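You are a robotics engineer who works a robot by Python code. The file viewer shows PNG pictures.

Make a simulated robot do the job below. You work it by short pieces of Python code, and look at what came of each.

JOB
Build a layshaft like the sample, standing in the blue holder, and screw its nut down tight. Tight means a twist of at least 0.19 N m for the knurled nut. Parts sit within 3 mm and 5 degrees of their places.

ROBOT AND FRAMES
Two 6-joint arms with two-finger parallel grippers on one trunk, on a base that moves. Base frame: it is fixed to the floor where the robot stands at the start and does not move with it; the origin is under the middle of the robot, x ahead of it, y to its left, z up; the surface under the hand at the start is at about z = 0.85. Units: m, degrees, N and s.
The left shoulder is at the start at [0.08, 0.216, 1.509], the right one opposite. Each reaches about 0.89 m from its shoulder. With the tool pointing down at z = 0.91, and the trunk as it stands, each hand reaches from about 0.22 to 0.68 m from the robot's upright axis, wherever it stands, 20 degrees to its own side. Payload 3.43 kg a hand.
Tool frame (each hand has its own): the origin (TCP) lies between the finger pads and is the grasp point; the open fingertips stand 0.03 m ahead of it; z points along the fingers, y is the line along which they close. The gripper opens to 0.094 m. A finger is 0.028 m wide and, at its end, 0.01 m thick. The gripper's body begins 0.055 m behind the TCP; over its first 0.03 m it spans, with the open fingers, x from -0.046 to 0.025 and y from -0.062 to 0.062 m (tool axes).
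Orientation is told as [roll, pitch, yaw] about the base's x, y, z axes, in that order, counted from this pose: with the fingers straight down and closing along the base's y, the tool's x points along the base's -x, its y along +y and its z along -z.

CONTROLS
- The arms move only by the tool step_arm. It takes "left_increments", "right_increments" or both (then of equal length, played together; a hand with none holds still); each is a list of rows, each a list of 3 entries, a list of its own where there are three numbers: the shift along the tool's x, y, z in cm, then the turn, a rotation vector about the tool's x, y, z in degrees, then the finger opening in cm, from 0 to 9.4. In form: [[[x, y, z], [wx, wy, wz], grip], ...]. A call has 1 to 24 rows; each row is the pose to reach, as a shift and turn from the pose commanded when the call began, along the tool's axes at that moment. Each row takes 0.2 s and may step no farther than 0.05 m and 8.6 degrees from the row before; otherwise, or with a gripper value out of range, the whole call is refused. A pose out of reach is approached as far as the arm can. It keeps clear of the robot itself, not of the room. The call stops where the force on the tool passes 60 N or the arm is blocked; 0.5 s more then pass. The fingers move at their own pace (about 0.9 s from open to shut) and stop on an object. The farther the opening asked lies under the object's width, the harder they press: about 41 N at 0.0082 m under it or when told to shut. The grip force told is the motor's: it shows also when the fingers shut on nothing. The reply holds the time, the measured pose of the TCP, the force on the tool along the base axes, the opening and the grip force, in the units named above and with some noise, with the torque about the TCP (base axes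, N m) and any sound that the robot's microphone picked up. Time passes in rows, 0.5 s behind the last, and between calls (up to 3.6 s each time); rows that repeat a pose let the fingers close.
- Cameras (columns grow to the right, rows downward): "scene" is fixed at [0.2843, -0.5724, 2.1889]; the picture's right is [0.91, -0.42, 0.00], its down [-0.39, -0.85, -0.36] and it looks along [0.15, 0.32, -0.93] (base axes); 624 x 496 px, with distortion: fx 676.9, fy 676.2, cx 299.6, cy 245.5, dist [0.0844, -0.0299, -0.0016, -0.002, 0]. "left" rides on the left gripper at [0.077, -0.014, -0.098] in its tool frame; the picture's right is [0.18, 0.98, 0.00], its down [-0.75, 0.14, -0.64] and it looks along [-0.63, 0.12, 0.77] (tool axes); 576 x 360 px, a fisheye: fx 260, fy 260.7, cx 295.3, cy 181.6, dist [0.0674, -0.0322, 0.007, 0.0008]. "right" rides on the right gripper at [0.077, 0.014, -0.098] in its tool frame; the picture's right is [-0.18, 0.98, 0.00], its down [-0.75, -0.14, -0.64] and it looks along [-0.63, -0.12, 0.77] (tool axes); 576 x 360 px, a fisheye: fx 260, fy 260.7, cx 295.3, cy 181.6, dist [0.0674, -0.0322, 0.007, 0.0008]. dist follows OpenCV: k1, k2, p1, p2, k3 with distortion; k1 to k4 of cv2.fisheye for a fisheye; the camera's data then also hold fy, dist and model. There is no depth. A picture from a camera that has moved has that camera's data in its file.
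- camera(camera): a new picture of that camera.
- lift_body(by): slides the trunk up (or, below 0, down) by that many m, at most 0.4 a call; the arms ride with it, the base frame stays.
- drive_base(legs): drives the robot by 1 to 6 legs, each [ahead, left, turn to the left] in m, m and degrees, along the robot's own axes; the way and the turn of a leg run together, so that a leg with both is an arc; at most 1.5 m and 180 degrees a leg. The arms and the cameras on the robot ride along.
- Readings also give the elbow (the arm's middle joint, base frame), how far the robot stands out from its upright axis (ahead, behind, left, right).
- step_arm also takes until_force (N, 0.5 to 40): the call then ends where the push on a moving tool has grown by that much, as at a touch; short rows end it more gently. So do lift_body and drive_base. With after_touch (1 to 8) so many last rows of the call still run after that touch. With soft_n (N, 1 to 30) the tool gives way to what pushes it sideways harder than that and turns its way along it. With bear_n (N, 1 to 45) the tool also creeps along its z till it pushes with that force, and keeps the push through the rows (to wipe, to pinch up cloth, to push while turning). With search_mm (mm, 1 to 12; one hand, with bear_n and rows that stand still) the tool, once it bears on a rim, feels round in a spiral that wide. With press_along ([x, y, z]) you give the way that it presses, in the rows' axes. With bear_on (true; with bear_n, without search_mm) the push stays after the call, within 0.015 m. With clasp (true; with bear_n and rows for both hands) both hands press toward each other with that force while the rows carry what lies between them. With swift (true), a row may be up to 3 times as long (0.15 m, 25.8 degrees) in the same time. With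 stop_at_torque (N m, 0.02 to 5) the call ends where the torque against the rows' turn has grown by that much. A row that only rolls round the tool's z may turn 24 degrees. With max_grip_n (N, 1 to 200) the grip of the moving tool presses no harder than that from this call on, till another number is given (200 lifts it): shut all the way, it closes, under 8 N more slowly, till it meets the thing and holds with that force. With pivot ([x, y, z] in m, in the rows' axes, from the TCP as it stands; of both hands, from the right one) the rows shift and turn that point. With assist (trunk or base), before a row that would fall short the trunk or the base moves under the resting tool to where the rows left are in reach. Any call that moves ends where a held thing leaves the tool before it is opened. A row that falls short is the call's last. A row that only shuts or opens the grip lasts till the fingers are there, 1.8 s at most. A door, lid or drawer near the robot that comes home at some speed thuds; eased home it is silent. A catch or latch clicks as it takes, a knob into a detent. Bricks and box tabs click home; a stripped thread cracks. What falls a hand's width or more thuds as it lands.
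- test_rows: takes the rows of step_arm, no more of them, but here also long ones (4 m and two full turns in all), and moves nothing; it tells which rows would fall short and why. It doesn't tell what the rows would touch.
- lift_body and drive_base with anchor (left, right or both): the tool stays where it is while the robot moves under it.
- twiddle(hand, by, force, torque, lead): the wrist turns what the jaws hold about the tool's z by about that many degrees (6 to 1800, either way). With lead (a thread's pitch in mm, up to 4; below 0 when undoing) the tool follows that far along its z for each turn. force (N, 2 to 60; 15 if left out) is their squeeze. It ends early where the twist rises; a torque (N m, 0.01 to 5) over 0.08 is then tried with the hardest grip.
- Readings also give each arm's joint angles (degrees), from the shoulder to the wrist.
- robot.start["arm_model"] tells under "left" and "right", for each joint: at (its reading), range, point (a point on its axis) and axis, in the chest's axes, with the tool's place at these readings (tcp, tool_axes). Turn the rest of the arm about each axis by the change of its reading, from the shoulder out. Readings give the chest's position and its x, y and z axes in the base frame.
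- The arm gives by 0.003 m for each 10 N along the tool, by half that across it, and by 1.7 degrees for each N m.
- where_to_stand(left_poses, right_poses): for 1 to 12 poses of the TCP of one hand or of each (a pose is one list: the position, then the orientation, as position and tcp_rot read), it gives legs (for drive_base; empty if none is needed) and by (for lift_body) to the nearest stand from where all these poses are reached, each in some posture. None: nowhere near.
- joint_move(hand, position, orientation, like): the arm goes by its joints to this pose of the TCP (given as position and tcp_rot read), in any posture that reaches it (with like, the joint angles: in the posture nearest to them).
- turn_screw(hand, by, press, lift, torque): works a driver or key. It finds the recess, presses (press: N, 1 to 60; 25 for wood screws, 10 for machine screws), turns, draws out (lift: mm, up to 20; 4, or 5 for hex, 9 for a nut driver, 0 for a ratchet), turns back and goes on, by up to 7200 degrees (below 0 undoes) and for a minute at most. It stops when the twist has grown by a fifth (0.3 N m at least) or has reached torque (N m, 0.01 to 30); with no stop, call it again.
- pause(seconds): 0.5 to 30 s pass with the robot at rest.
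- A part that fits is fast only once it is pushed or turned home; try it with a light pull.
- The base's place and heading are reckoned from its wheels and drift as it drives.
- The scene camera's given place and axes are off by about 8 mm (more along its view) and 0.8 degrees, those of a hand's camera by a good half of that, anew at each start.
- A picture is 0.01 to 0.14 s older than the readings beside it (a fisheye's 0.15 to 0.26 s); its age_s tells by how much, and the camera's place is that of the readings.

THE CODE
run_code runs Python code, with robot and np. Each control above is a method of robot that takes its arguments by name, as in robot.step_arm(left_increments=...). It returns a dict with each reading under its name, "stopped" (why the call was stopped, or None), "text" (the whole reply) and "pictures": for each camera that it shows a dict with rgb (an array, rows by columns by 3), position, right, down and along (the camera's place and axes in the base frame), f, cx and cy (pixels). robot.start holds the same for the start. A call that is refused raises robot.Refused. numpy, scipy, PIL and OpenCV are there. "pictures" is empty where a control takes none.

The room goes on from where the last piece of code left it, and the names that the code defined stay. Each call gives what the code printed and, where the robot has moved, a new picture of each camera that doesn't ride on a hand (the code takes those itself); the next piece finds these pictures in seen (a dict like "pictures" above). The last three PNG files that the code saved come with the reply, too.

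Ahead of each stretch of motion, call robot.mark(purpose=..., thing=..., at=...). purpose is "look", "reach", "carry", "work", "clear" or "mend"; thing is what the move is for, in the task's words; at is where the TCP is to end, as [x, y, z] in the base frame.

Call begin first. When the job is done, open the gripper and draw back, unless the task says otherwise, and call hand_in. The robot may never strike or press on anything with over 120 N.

Request:
begin()

```text
The code runs in /workdir/runs/start0.
clock: 0.0
left_position: [0.5731, 0.3618, 1.0797]
left_tcp_rot: [0.0, 0.0, 0.0]
left_contact_force: [0.7, 0.0, -0.6]
left_wrist_torque: [0.01, 0.01, 0.02]
left_opening: 0.0941
left_finger_force: 0.1
left_joint angles: [16.5, 28.2, 0.0, 82.6, 0.0, -110.8, -16.5]
left_elbow: [0.2734, 0.2737, 1.2051]
right_position: [0.3029, -0.4058, 0.9997]
right_tcp_rot: [0.0, 0.0, 0.0]
right_contact_force: [0.1, -0.5, -0.1]
right_wrist_torque: [0.0, -0.01, 0.0]
right_opening: 0.094
right_finger_force: 0.1
right_joint angles: [40.3, -9.3, 0.0, 116.8, 0.0, -107.4, -40.3]
right_elbow: [0.0632, -0.1985, 1.1479]
trunk travel left (down, up): [-0.84, 0.0]
robot x, y, heading: [0.0008, -0.0037, -0.2]
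stands out: [0.62, 0.332, 0.424, 0.467]
chest position: [-0.001, -0.0005, 1.5091]
chest axes: [[1.0, 0.0, -0.0002], [0.0, 1.0, 0.0], [0.0002, 0.0, 1.0]]
at 0 s; pictures: scene
```

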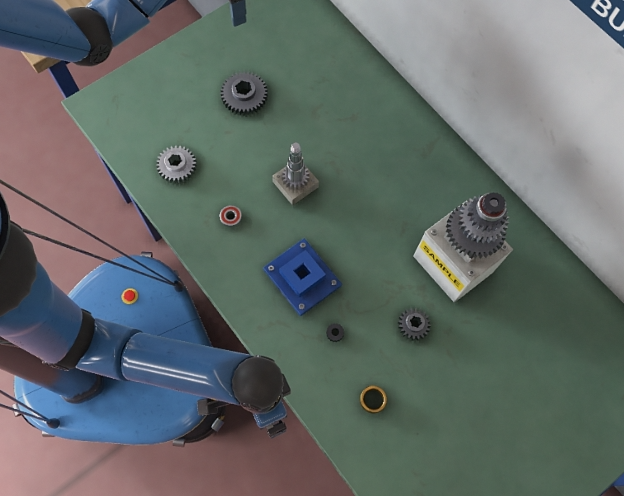

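```python
import numpy as np, cv2
from PIL import Image
print(robot.start.keys())
print(robot.start['arm_model'])
P={}
for c in ['scene','left','right']:
    r=robot.camera(camera=c)
    p=r['pictures'][c]; P[c]=p
    print(c,{k:v for k,v in p.items() if k!='rgb'})
im=Image.fromarray(P['scene']['rgb'])
im.crop((130,50,540,430)).resize((1640,1520),Image.LANCZOS).save('s.png')
Image.fromarray(P['left']['rgb']).resize((1152,720),Image.LANCZOS).save('l.png')
Image.fromarray(P['right']['rgb']).resize((1152,720),Image.LANCZOS).save('r.png')
```

```text
dict_keys(['stopped', 'text', 'clock', 'left_position', 'left_tcp_rot', 'left_contact_force', 'left_wrist_torque', 'left_opening', 'left_finger_force', 'left_joint angles', 'left_elbow', 'right_position', 'right_tcp_rot', 'right_contact_force', 'right_wrist_torque', 'right_opening', 'right_finger_force', 'right_joint angles', 'right_elbow', 'trunk travel left (down, up)', 'robot x, y, heading', 'stands out', 'chest position', 'chest axes', 'pictures', 'arm_model'])
{'left': {'at': [16.51, 28.19, 0.0, 82.59, 0.0, -110.77, -16.51], 'range': [[-107.0, 107.0], [-66.0, 124.0], [0.0, 0.0], [2.0, 147.0], [-164.0, 164.0], [-115.0, 115.0], [-172.0, 172.0]], 'point': [[0.0797, 0.2156, 0.1021], [0.0797, 0.2156, 0.0002], [0.129, 0.2302, -0.0956], [0.2752, 0.2736, -0.3017], [0.3789, 0.3043, -0.3002], [0.5724, 0.3617, -0.2236], [0.5725, 0.3617, -0.2936]], 'axis': [[-0.0002, 0.0, 1.0], [0.2842, -0.9588, 0.0], [0.0, 0.0, 0.0], [0.2842, -0.9588, 0.0], [-0.8963, -0.2657, -0.3549], [0.2842, -0.9588, 0.0], [-0.0002, -0.0001, 1.0]], 'slides': [False, False, False, False, False, False, False], 'tcp': [0.5725, 0.3617, -0.4286], 'tool_axes': [[-1.0, 0.0, -0.0002], [0.0, 1.0, 0.0001], [0.0002, 0.0001, -1.0]]}, 'right': {'at': [40.29, -9.3, 0.0, 116.78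, -0.03, -107.45, -40.33], 'range': [[-107.0, 107.0], [-66.0, 124.0], [0.0, 0.0], [2.0, 147.0], [-164.0, 164.0], [-115.0, 115.0], [-172.0, 172.0]], 'point': [[0.0797, -0.2156, 0.1021], [0.0797, -0.2156, 0.0002], [0.0663, -0.2043, -0.1071], [0.063, -0.2014, -0.3634], [0.1454, -0.2712, -0.3682], [0.3025, -0.4044, -0.3033], [0.3025, -0.4045, -0.3733]], 'axis': [[0.0002, 0.0, -1.0], [-0.6466, -0.7628, -0.0001], [0.0, 0.0, 0.0], [-0.6466, -0.7628, -0.0001], [0.7275, -0.6168, 0.3004], [-0.6468, -0.7627, 0.0004], [0.0002, -0.0007, -1.0]], 'slides': [False, False, False, False, False, False, False], 'tcp': [0.3025, -0.4046, -0.5083], 'tool_axes': [[-1.0, -0.0006, -0.0002], [-0.0006, 1.0, -0.0007], [0.0002, -0.0007, -1.0]]}}
scene {'position': array([ 0.2843, -0.5724,  2.1889]), 'right': array([ 0.9066, -0.4219,  0.    ]), 'down': array([-0.394 , -0.8467, -0.3576]), 'along': array([ 0.1509,  0.3242, -0.9339]), 'f': 676.9, 'cx': 299.6, 'cy': 245.5, 'fy': 676.2, 'dist': array([ 0.0844, -0.0299, -0.0016, -0.002 ,  0.    ]), 'model': 'radial', 'age_s': 0.094}
left {'position': array([0.4947, 0.3475, 1.1777]), 'right': array([-0.1843,  0.9829,  0.0017]), 'down': array([0.7539, 0.1403, 0.6418]), 'along': array([ 0.6306,  0.1196, -0.7669]), 'f': 260.0, 'cx': 295.3, 'cy': 181.6, 'fy': 260.7, 'dist': array([ 0.0674, -0.0322,  0.007 ,  0.0008]), 'model': 'fisheye', 'age_s': 0.169}
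right {'position': array([ 0.2271, -0.3904,  1.0977]), 'right': array([ 0.1843,  0.9829, -0.0014]), 'down': array([ 0.7534, -0.1404,  0.6425]), 'along': array([ 0.6313, -0.1194, -0.7663]), 'f': 260.0, 'cx': 295.3, 'cy': 181.6, 'fy': 260.7, 'dist': array([ 0.0674, -0.0322,  0.007 ,  0.0008]), 'model': 'fisheye', 'age_s': 0.214}
at 0 s; pictures: s.png, l.png, r.png
```

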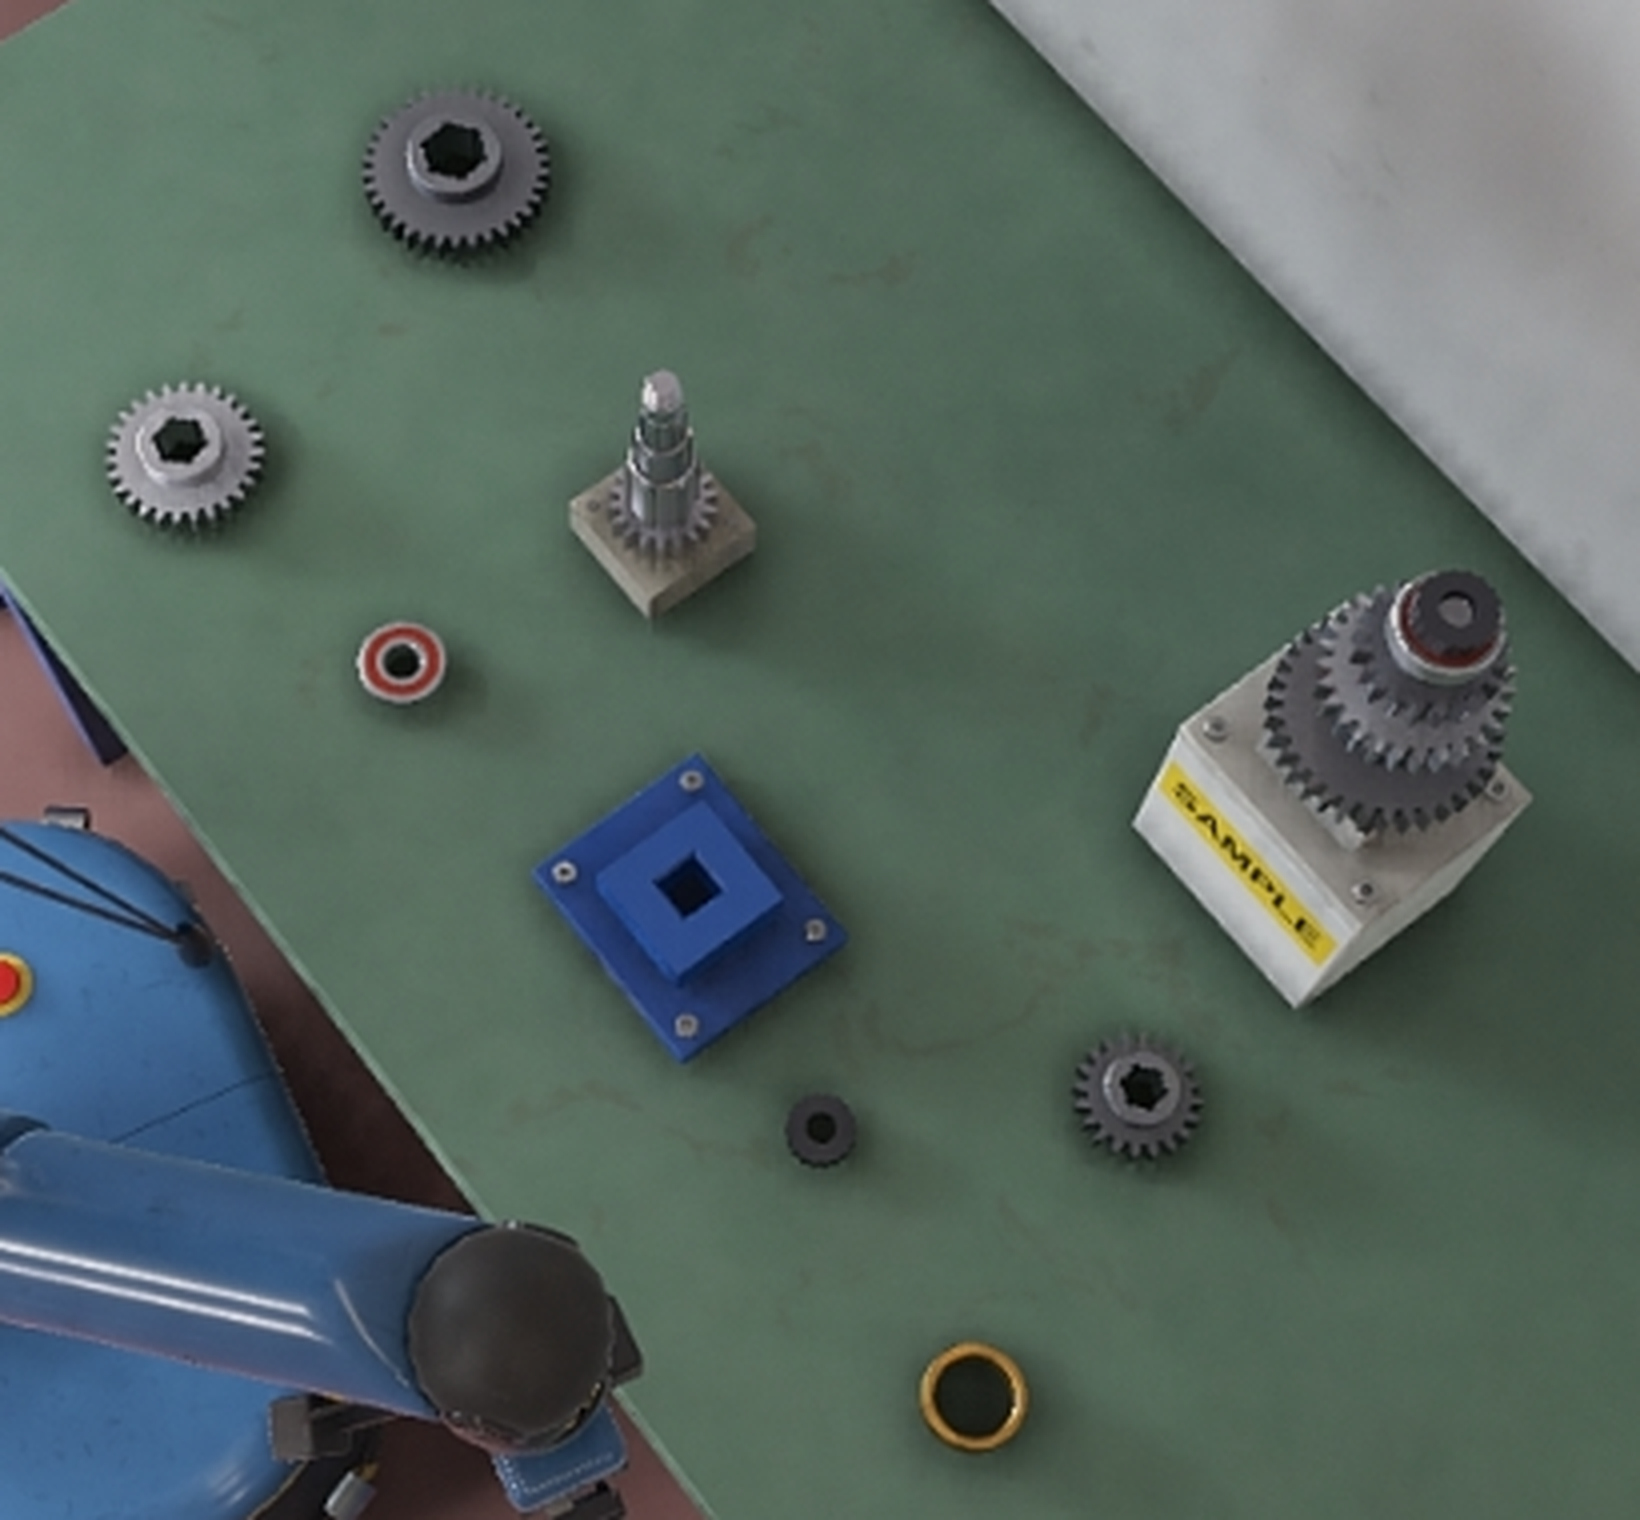

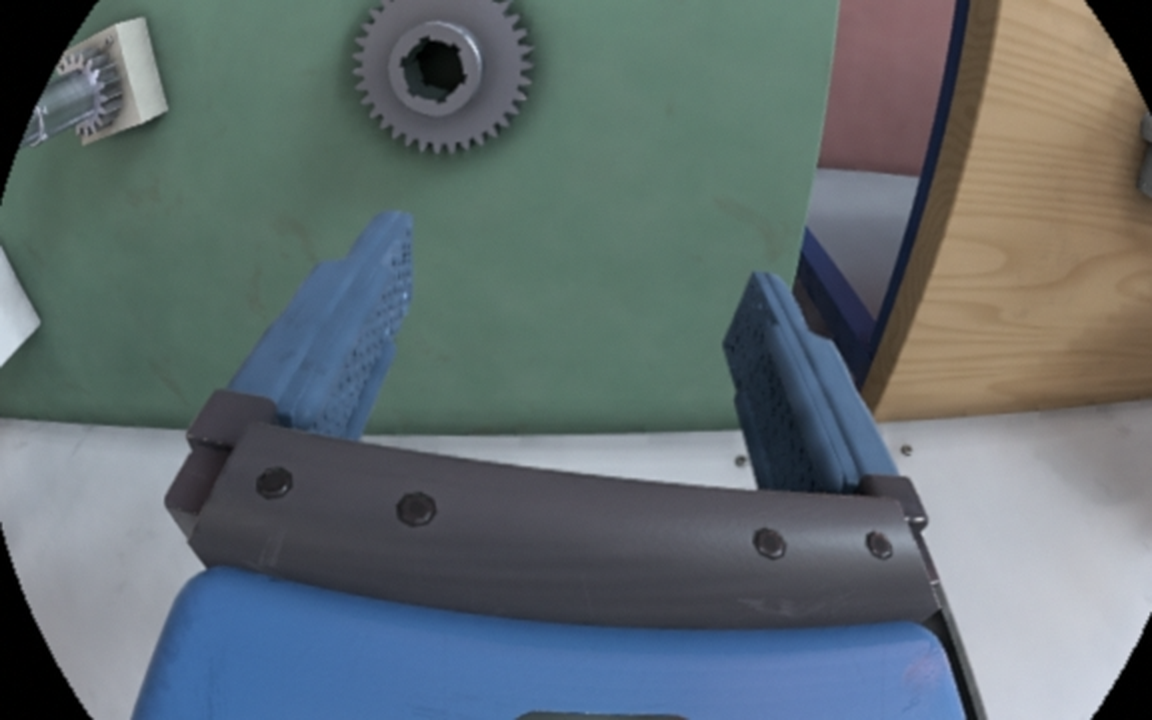

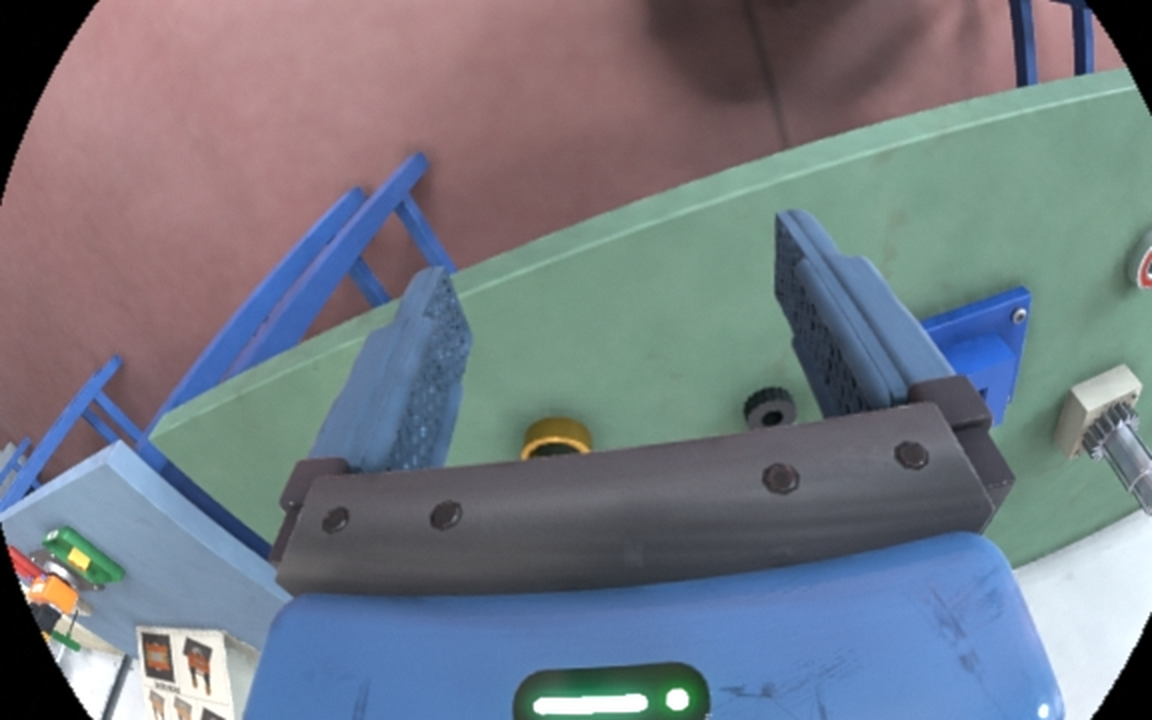

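```python
from scipy.spatial.transform import Rotation as Rot
def K(p): return np.array([[p['f'],0,p['cx']],[0,p['fy'],p['cy']],[0,0,1.]])
def Rc(p): return np.array([p['right'],p['down'],p['along']]).T
def ray(p,uv):
    uv=np.array(uv,float).reshape(-1,1,2)
    if p['model']=='fisheye':
        x=(uv[:,0,0]-p['cx'])/p['f']; y=(uv[:,0,1]-p['cy'])/p['fy']
        td=np.hypot(x,y); t=td.copy(); k=p['dist']
        for i in range(20): t=td/(1+k[0]*t**2+k[1]*t**4+k[2]*t**6+k[3]*t**8)
        d=np.stack([np.sin(t)*x/td,np.sin(t)*y/td,np.cos(t)],1)
    else:
        n=cv2.undistortPoints(uv,K(p),np.array(p['dist']))[:,0]
        d=np.c_[n,np.ones(len(n))]
    d=d@Rc(p).T
    return d/np.linalg.norm(d,axis=1,keepdims=True)
def onz(p,uv,z):
    d=ray(p,uv); o=np.array(p['position'])
    return np.squeeze(o+d*((z-o[2])/d[:,2])[:,None])
def proj(p,X):
    X=np.array(X,float).reshape(-1,3); c=(X-p['position'])@Rc(p)
    if p['model']=='fisheye':
        r=np.hypot(c[:,0],c[:,1]); t=np.arctan2(r,c[:,2]); k=p['dist']
        td=t*(1+k[0]*t**2+k[1]*t**4+k[2]*t**6+k[3]*t**8)
        return np.stack([p['cx']+p['f']*td*c[:,0]/r,p['cy']+p['fy']*td*c[:,1]/r],1)
    u,_=cv2.projectPoints(c,np.zeros(3),np.zeros(3),K(p),np.array(p['dist']))
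    return u[:,0]
def avg(cam,n=8):
    L=[robot.camera(camera=cam)['pictures'][cam] for i in range(n)]
    p=dict(L[-1]); p['rgb']=np.mean([l['rgb'].astype(float) for l in L],0)
    for k in ['position','right','down','along']: p[k]=np.mean([l[k] for l in L],0)
    return p
def crop(p,box,s,name=None,gamma=1):
    a=np.clip(255*(np.array(p['rgb'],float)/255)**gamma,0,255).astype(np.uint8)
    im=Image.fromarray(a).crop(box); im=im.resize((int(im.width*s),int(im.height*s)),Image.BICUBIC)
    if name: im.save(name)
    return im
S0=avg('scene',12); L0=avg('left',6); R0=avg('right',6)
print(robot.camera(camera='scene')['text'][:400])
crop(S0,(405,180,525,310),10,'a.png',0.8)
crop(S0,(255,130,355,325),7,'b.png',0.8)
for n,uv,z in [('big',(243.5,88),.875),('mid',(175,160),.875),('small',(415,321.5),.875),('brg',(230.5,215),.86),('nut',(335,332),.862),('spacer',(373.5,399),.865),('holder',(301.5,271),.885),('shaftbase',(295.5,178),.88),('shafttop',(295.5,147),1.0),('sampletop',(494,202),1.1)]:
    print(n,onz(S0,uv,z))
```

```text
taken
big [0.54287395 0.28411591 0.875     ]
mid [0.33529592 0.1782255  0.875     ]
small [ 0.63632215 -0.3600465   0.875     ]
brg [0.39471296 0.01444332 0.86      ]
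nut [ 0.48468382 -0.30974387  0.862     ]
spacer [ 0.49365556 -0.45921714  0.865     ]
holder [ 0.47504082 -0.17177932  0.885     ]
shaftbase [0.55345377 0.02671395 0.88      ]
shafttop [0.55756285 0.03390181 1.        ]
sampletop [ 0.80418786 -0.26438357  1.1       ]
at 0 s; pictures: a.png, b.png
```

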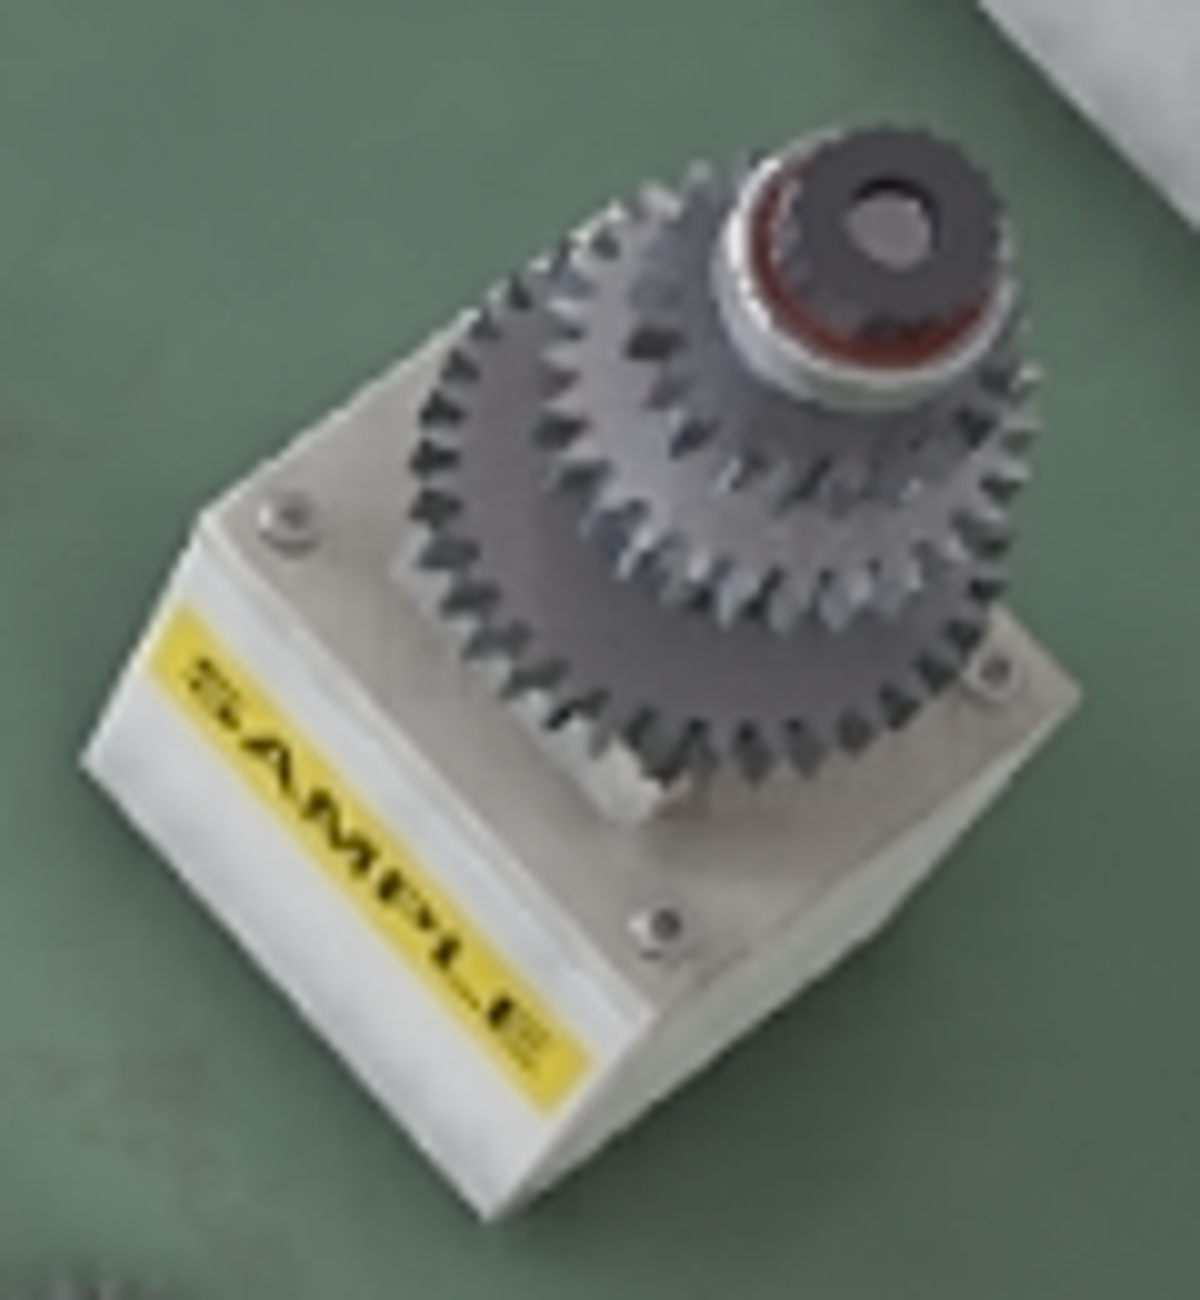

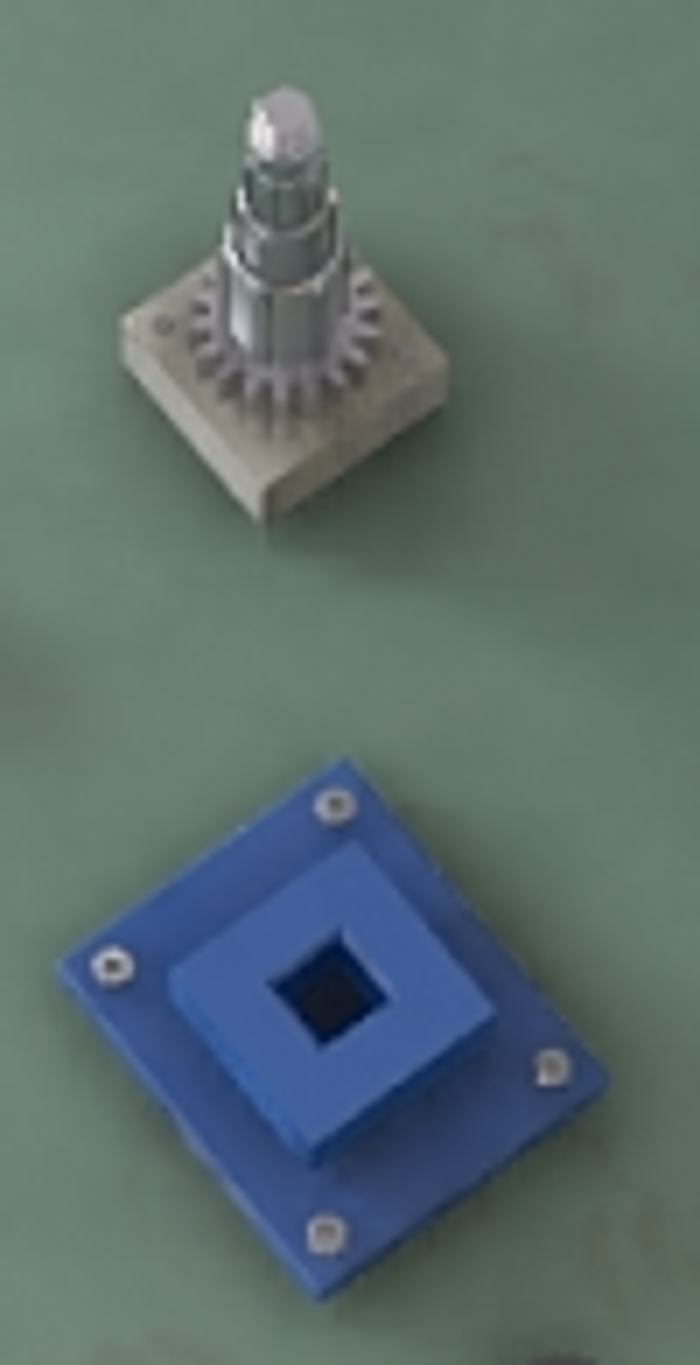

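```python
def tri(obs):
    A=np.zeros((3,3)); b=np.zeros(3); 
    for p,uv in obs:
        d=ray(p,uv)[0]; M=np.eye(3)-np.outer(d,d); A+=M; b+=M@p['position']
    X=np.linalg.solve(A,b)
    return X,[np.round(proj(p,X)[0]-np.array(uv),1) for p,uv in obs]
def cb(u,v,box,s): return (box[0]+(u+.5)/s-.5, box[1]+(v+.5)/s-.5)
np.set_printoptions(precision=4,suppress=True,linewidth=150)
B=(255,130)
def sq(pts):
    pts=np.array(pts); c=pts.mean(0); e=np.roll(pts,-1,0)-pts
    return c,np.linalg.norm(e,axis=1),np.degrees(np.arctan2(e[:,1],e[:,0]))
print('plate',sq([onz(S0,cb(u,v,B,7),.858) for u,v in [(345,757),(610,1075),(320,1292),(57,965)]]))
print('block',sq([onz(S0,cb(u,v,B,7),.882) for u,v in [(352,840),(495,1008),(310,1145),(168,975)]]))
print('hole',sq([onz(S0,cb(u,v,B,7),.882) for u,v in [(342,928),(393,995),(322,1052),(266,983)]]))
print('stand',[onz(S0,cb(u,v,B,7),.877) for u,v in [(122,320),(265,482),(450,357)]])
crop(L0,(0,0,100,90),10,'a.png',0.8)
crop(R0,(456,100,576,270),7,'b.png',0.8)
crop(L0,(170,0,280,90),10,'c.png',0.8)
print(tri([(S0,(243.5,88)),(L0,(216.5,34))]))
print(tri([(S0,(335,332)),(R0,(385,206))]))
for z in [1.0,1.05,1.1,1.15]:
    print(z,robot.where_to_stand(left_poses=[[0.475,-0.172,z,0,0,0]])['text'], robot.where_to_stand(right_poses=[[0.475,-0.172,z,0,0,0]])['text'])
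```

```text
plate (array([ 0.4762, -0.1723,  0.858 ]), array([0.1274, 0.1079, 0.127 , 0.1084]), array([ -77.2961, -167.3079,  102.9717,   12.8748]))
block (array([ 0.4761, -0.1715,  0.882 ]), array([0.0667, 0.0679, 0.0663, 0.0682]), array([ -76.5354, -167.2528,  103.7284,   13.1082]))
hole (array([ 0.4762, -0.171 ,  0.882 ]), array([0.0255, 0.027 , 0.0267, 0.0279]), array([ -79.3968, -164.8026,  102.6911,   12.5439]))
stand [array([0.5108, 0.0553, 0.877 ]), array([ 0.5278, -0.0131,  0.877 ]), array([0.5971, 0.0013, 0.877 ])]
(array([0.5427, 0.2732, 0.8921]), [array([ 1.3, -0.6]), array([ 0.4, -2.8])])
(array([ 0.485 , -0.3135,  0.8621]), [array([1. , 1.6]), array([ 2.8, -0.3])])
1.0 legs: [[0.075, -0.075, 0.0]]
by: 0.0 legs: []
by: 0.0
1.05 legs: [[0.075, -0.075, 0.0]]
by: 0.0 legs: []
by: 0.0
1.1 legs: [[0.075, 0.0, 0.0]]
by: 0.0 legs: [[-0.075, -0.15, 0.0]]
by: 0.0
1.15 legs: [[0.075, 0.075, 0.0]]
by: 0.0 legs: None
by: None
at 0 s; pictures: scene, a.png, b.png, c.png
```

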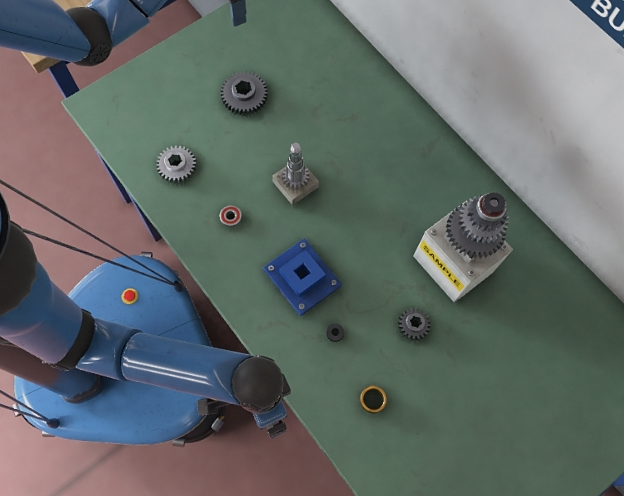

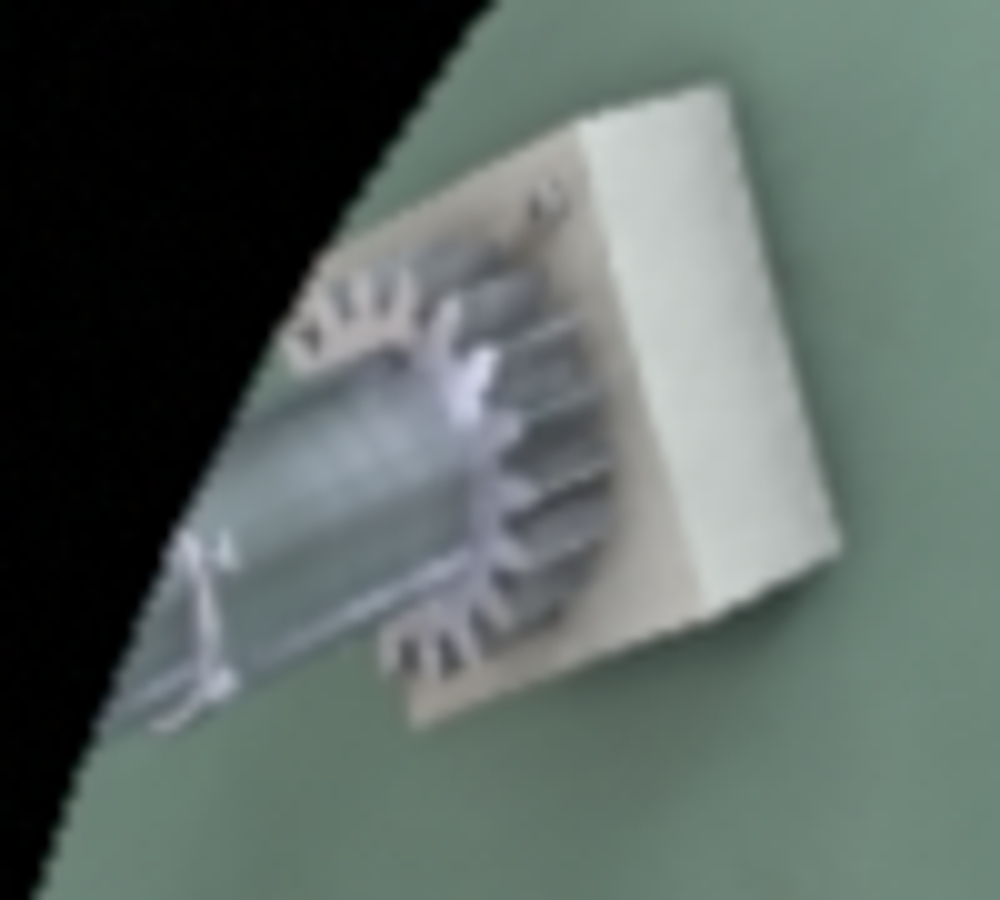

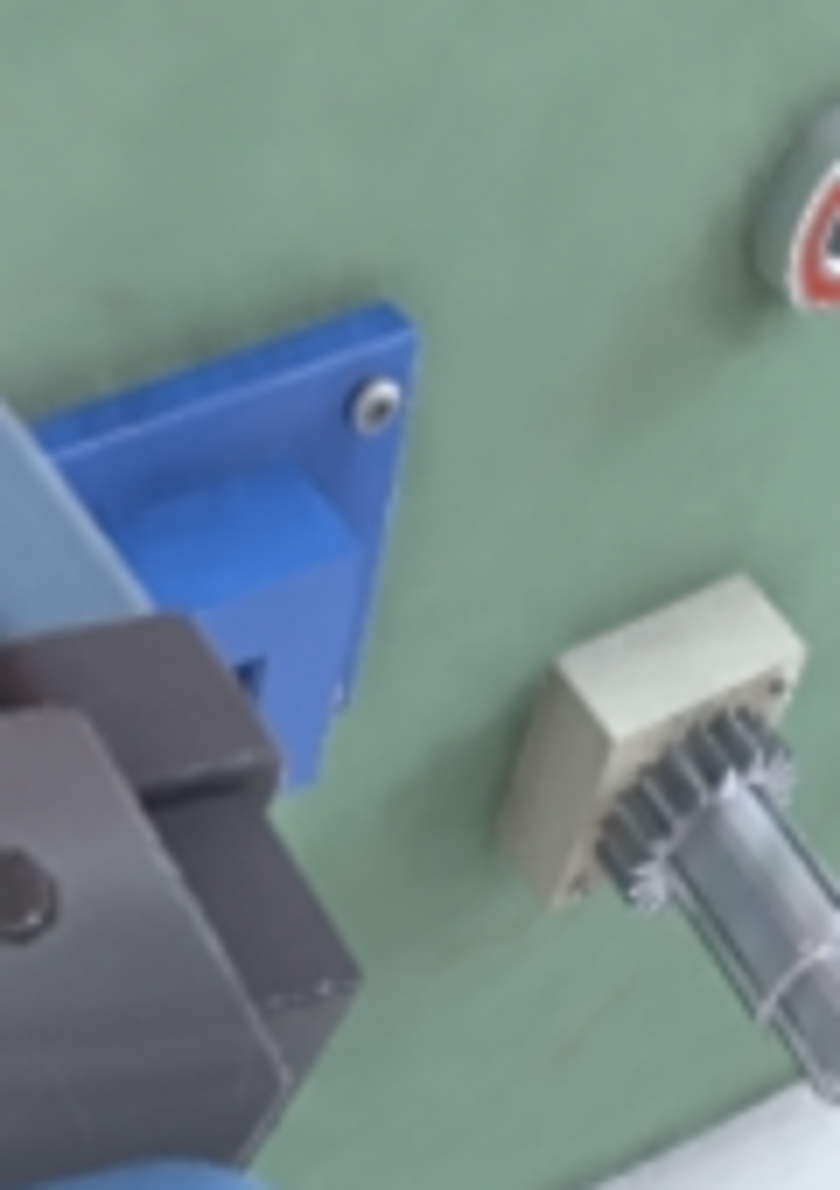

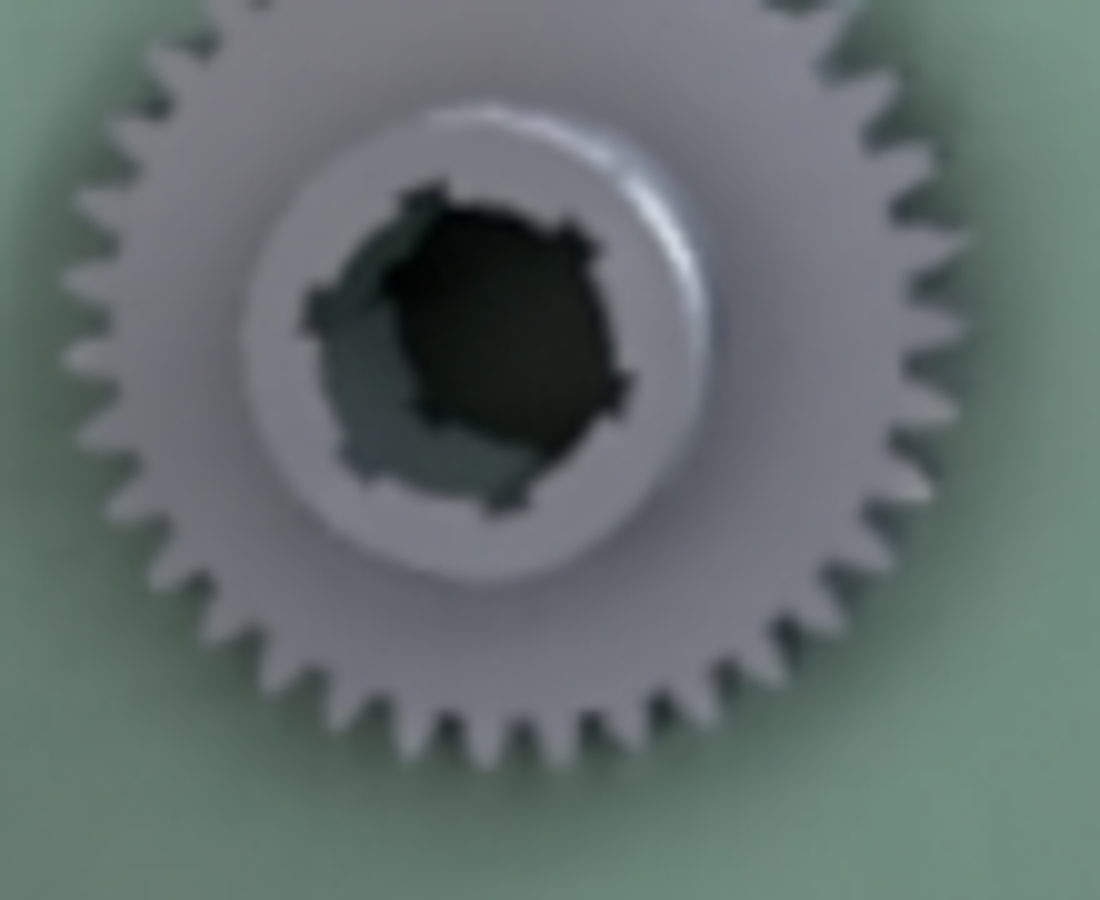

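```python
R0m=np.array([[-1,0,0],[0,1,0],[0,0,-1.]])
def RM(rpy): return Rot.from_euler('xyz',rpy,degrees=True).as_matrix()@R0m
def RPY(R): return Rot.from_matrix(R@R0m.T).as_euler('xyz',degrees=True)
st=robot.start
CMD={h:[np.array(st[h+'_position']),RM(st[h+'_tcp_rot']),9.4] for h in ['left','right']}
def row(h,p,R,g):
    p0,Ra,_=CMD[h]
    return [(Ra.T@(np.array(p)-p0)*100).tolist(),Rot.from_matrix(Ra.T@R).as_rotvec(degrees=True).tolist(),float(g)]
def test(h,poses):
    r=robot.test_rows(**{h+'_increments':[row(h,p[:3],RM([0,0,p[3]]),9.4) for p in poses]})
    return r['text']
print(test('left',[(.553,.027,1.07,13),(.553,.027,.98,13),(.553,.027,1.04,13),(.476,-.172,1.04,13),(.476,-.172,1.08,13),(.476,-.172,.97,13)]))
print(test('right',[(.476,-.172,1.06,13),(.553,.027,1.07,13),(.553,.027,.98,13),(.553,.027,1.04,13),(.476,-.172,1.04,13),(.476,-.172,1.08,13),(.476,-.172,.97,13)]))
print(test('right',[(.395,.014,1.0,0),(.395,.014,.88,0),(.335,.178,.89,0),(.543,.28,.89,0)]))
print(test('left',[(.395,.014,1.0,0),(.395,.014,.88,0),(.335,.178,.89,0),(.543,.28,.89,0)]))
# planar model
am=st['arm_model']['left']; pts=np.array(am['point']); u=np.array([np.cos(np.radians(16.51)),np.sin(np.radians(16.51)),0])
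def rz(v): return np.array([v@u,v[2]])
a=rz(pts[3]-pts[1]); b=rz(pts[5]-pts[3])
def rot2(v,d): t=np.radians(d); return np.array([v[0]*np.cos(t)-v[1]*np.sin(t),v[0]*np.sin(t)+v[1]*np.cos(t)])
for lim in [113,115]:
  print(lim,[tuple(np.round(rot2(a,j2-28.19)+rot2(b,lim-110.78)+[0,1.509-.205],3)) for j2 in range(-20,60,10)])
```

```text
every row is in reach
right hand would fall short: row 6 (row 6: joint 5 at its end (1 is at the shoulder); short by 0.028 m and 0.0 degrees; another posture of the arm reaches the last pose; with assist the robot looks for a place from which the rows are in reach)
right hand would fall short: row 3, 4 (row 3: the arm would meet the robot's body; short by 0.005 m and 0.0 degrees; the last pose is in reach with the trunk moved by -0.5 m; with assist the robot looks for a place from which the rows are in reach)
every row is in reach
113 [(np.float64(0.218), np.float64(1.041)), (np.float64(0.28), np.float64(1.031)), (np.float64(0.344), np.float64(1.032)), (np.float64(0.406), np.float64(1.044)), (np.float64(0.466), np.float64(1.066)), (np.float64(0.52), np.float64(1.099)), (np.float64(0.568), np.float64(1.14)), (np.float64(0.608), np.float64(1.19))]
115 [(np.float64(0.214), np.float64(1.051)), (np.float64(0.277), np.float64(1.041)), (np.float64(0.341), np.float64(1.042)), (np.float64(0.403), np.float64(1.054)), (np.float64(0.462), np.float64(1.077)), (np.float64(0.517), np.float64(1.109)), (np.float64(0.565), np.float64(1.151)), (np.float64(0.605), np.float64(1.2))]
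at 0 s; pictures: scene
```

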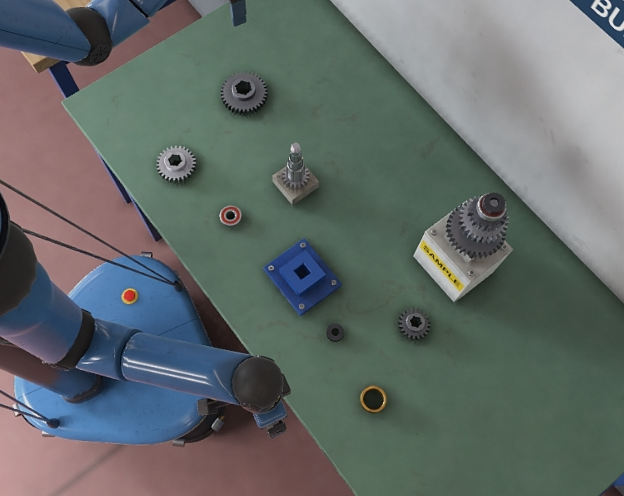

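```python
robot.mark(purpose='reach',thing='shaft',at=[0.533,0.21,1.08])
r=robot.drive_base(legs=[[-0.04,-0.15,0]])
print(r['text'])
def sync(r,hs=('left','right')):
    for h in hs: CMD[h][0]=np.array(r[h+'_position']); CMD[h][1]=RM(r[h+'_tcp_rot'])
sync(r)
L1=avg('left',6); R1=avg('right',6)
crop(L1,(0,0,576,360),2.5,'l.png',0.85); crop(R1,(0,0,576,360),2.5,'r.png',0.85)
```

```text
clock: 2.2
left_position: [0.5319, 0.2106, 1.0809]
left_tcp_rot: [0.1, 0.0, 0.1]
left_contact_force: [-0.6, 0.0, -1.3]
left_wrist_torque: [0.01, 0.0, 0.01]
left_opening: 0.0941
left_finger_force: 0.0
left_joint angles: [16.5, 28.2, 0.0, 82.6, 0.0, -110.8, -16.5]
left_elbow: [0.2366, 0.1254, 1.208]
right_position: [0.2637, -0.5531, 0.9982]
right_tcp_rot: [0.1, 0.1, 0.2]
right_contact_force: [-1.3, -0.5, 0.1]
right_wrist_torque: [-0.04, -0.03, 0.03]
right_opening: 0.094
right_finger_force: 0.1
right_joint angles: [40.3, -9.3, 0.0, 116.8, 0.0, -107.4, -40.3]
right_elbow: [0.0229, -0.3486, 1.147]
trunk travel left (down, up): [-0.84, 0.0]
robot x, y, heading: [-0.0392, -0.1497, 0.4]
stands out: [0.62, 0.376, 0.422, 0.468]
chest position: [-0.0394, -0.1522, 1.5077]
chest axes: [[1.0, 0.002, 0.0001], [-0.002, 1.0, 0.0015], [-0.0001, -0.0015, 1.0]]
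at 2 s; pictures: scene, l.png, r.png
```

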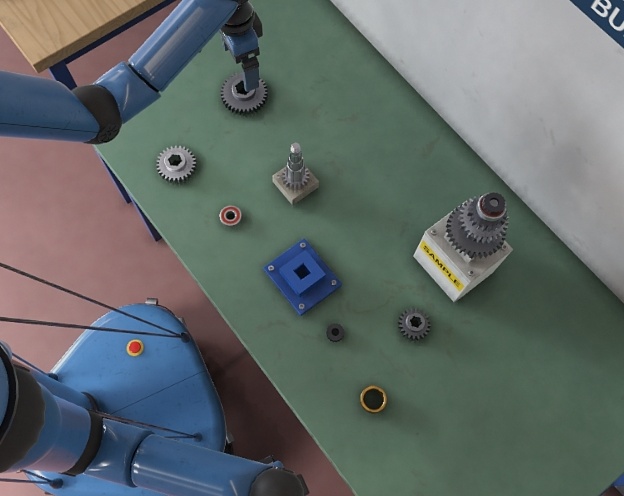

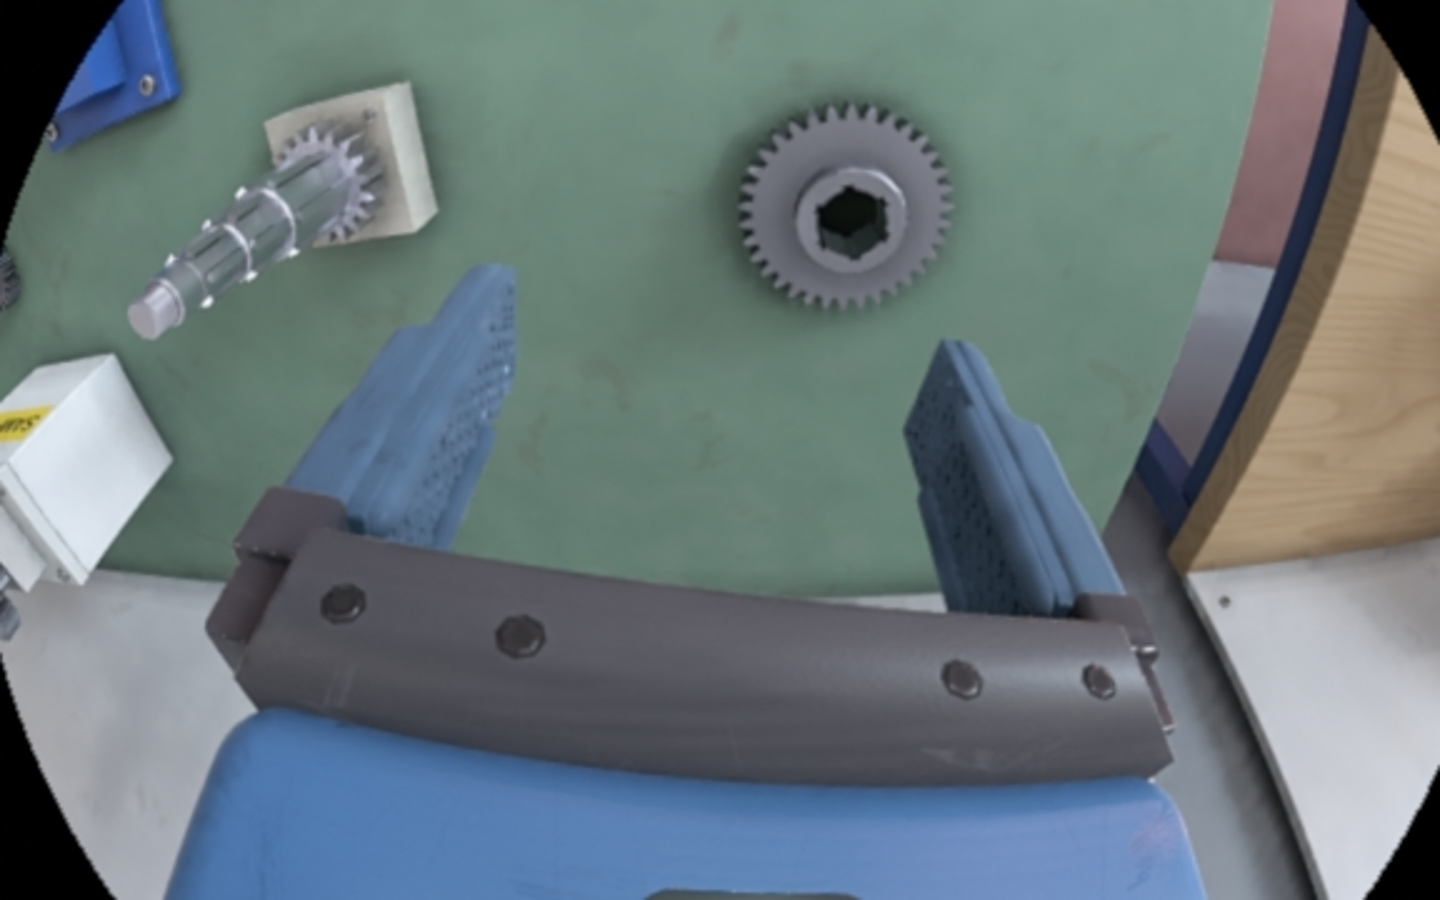

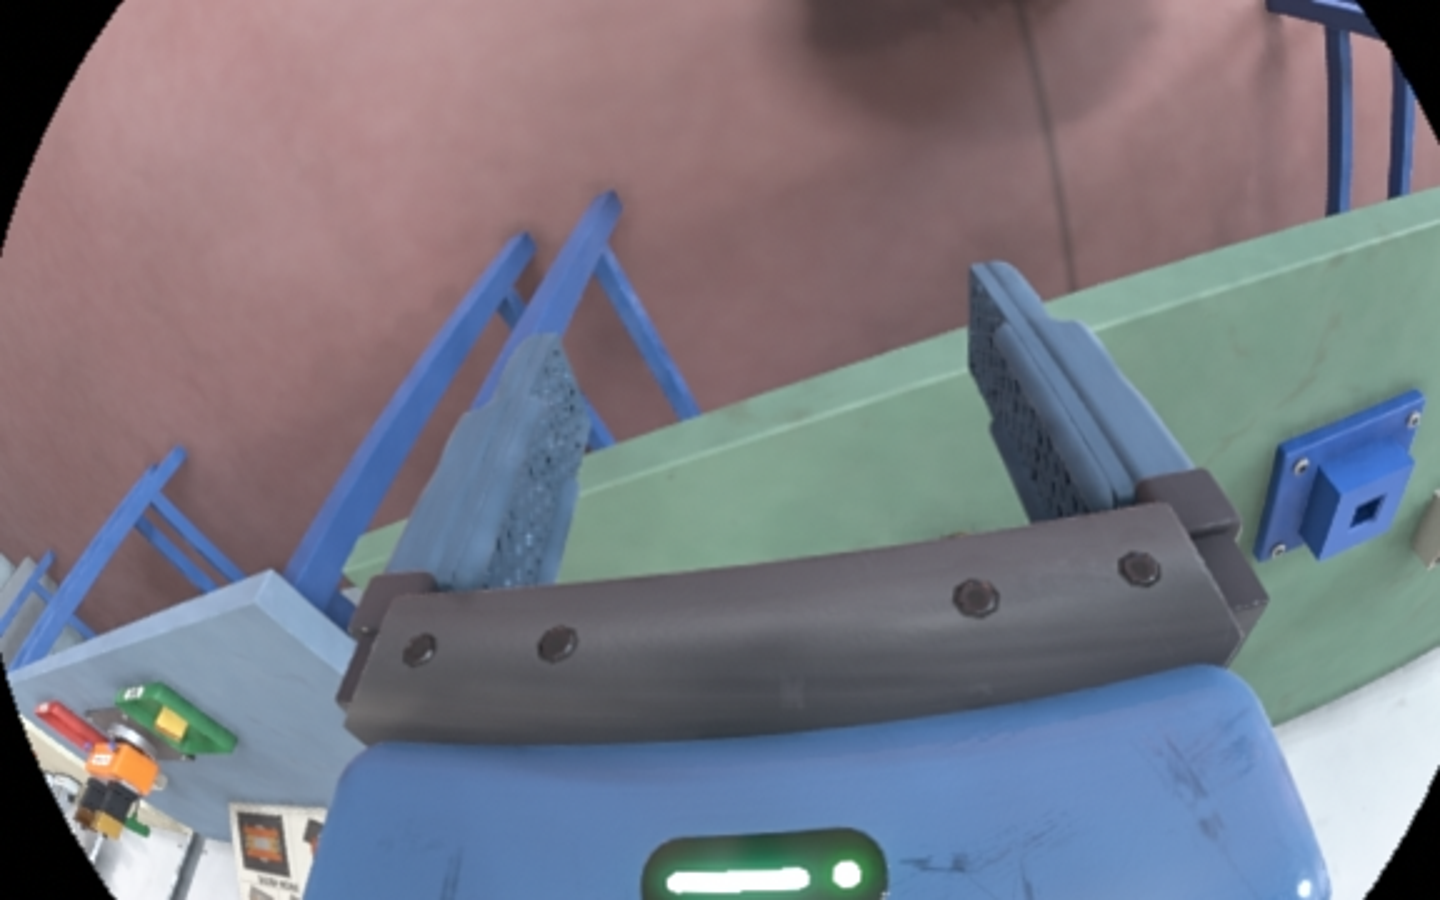

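```python
L=[robot.camera(camera='left') for i in range(5)]
print(L[0].keys())
for l in L: print(l['pictures']['left']['position'],l['pictures']['left']['along'],l['pictures']['left']['right'])
crop(L1,(40,20,190,150),9,'a.png',0.85)
crop(L1,(285,30,395,135),10,'b.png',0.85)
crop(R1,(490,140,576,240),10,'c.png',0.85)
print(tri([(L0,cb(578,122,(0,0),10)),(L1,cb(386,88,(0,0),2.5))]))
print(tri([(L0,cb(722,82,(0,0),10)),(L1,cb(409,81,(0,0),2.5))]))
print(tri([(L0,cb(470,348,(170,0),10)),(L1,cb(852,222,(0,0),2.5))]))
```

```text
dict_keys(['stopped', 'text', 'taken', 'pictures'])
[0.4546 0.197  1.1768] [ 0.6318  0.1215 -0.7655] [-0.1873  0.9824  0.0014]
[0.4546 0.197  1.1768] [ 0.6318  0.1215 -0.7655] [-0.1873  0.9824  0.0014]
[0.4546 0.197  1.1768] [ 0.6318  0.1215 -0.7655] [-0.1873  0.9824  0.0014]
[0.4546 0.197  1.1768] [ 0.6318  0.1215 -0.7655] [-0.1873  0.9824  0.0014]
[0.4546 0.197  1.1768] [ 0.6318  0.1215 -0.7655] [-0.1873  0.9824  0.0014]
(array([0.5142, 0.0457, 0.8851]), [array([ 0.3, -0.9]), array([-0.4,  1. ])])
(array([0.5151, 0.043 , 0.8537]), [array([-0. ,  0.1]), array([ 0. , -0.1])])
(array([0.5484, 0.2699, 0.8797]), [array([ 0., -0.]), array([-0.,  0.])])
at 2 s; pictures: a.png, b.png, c.png
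```

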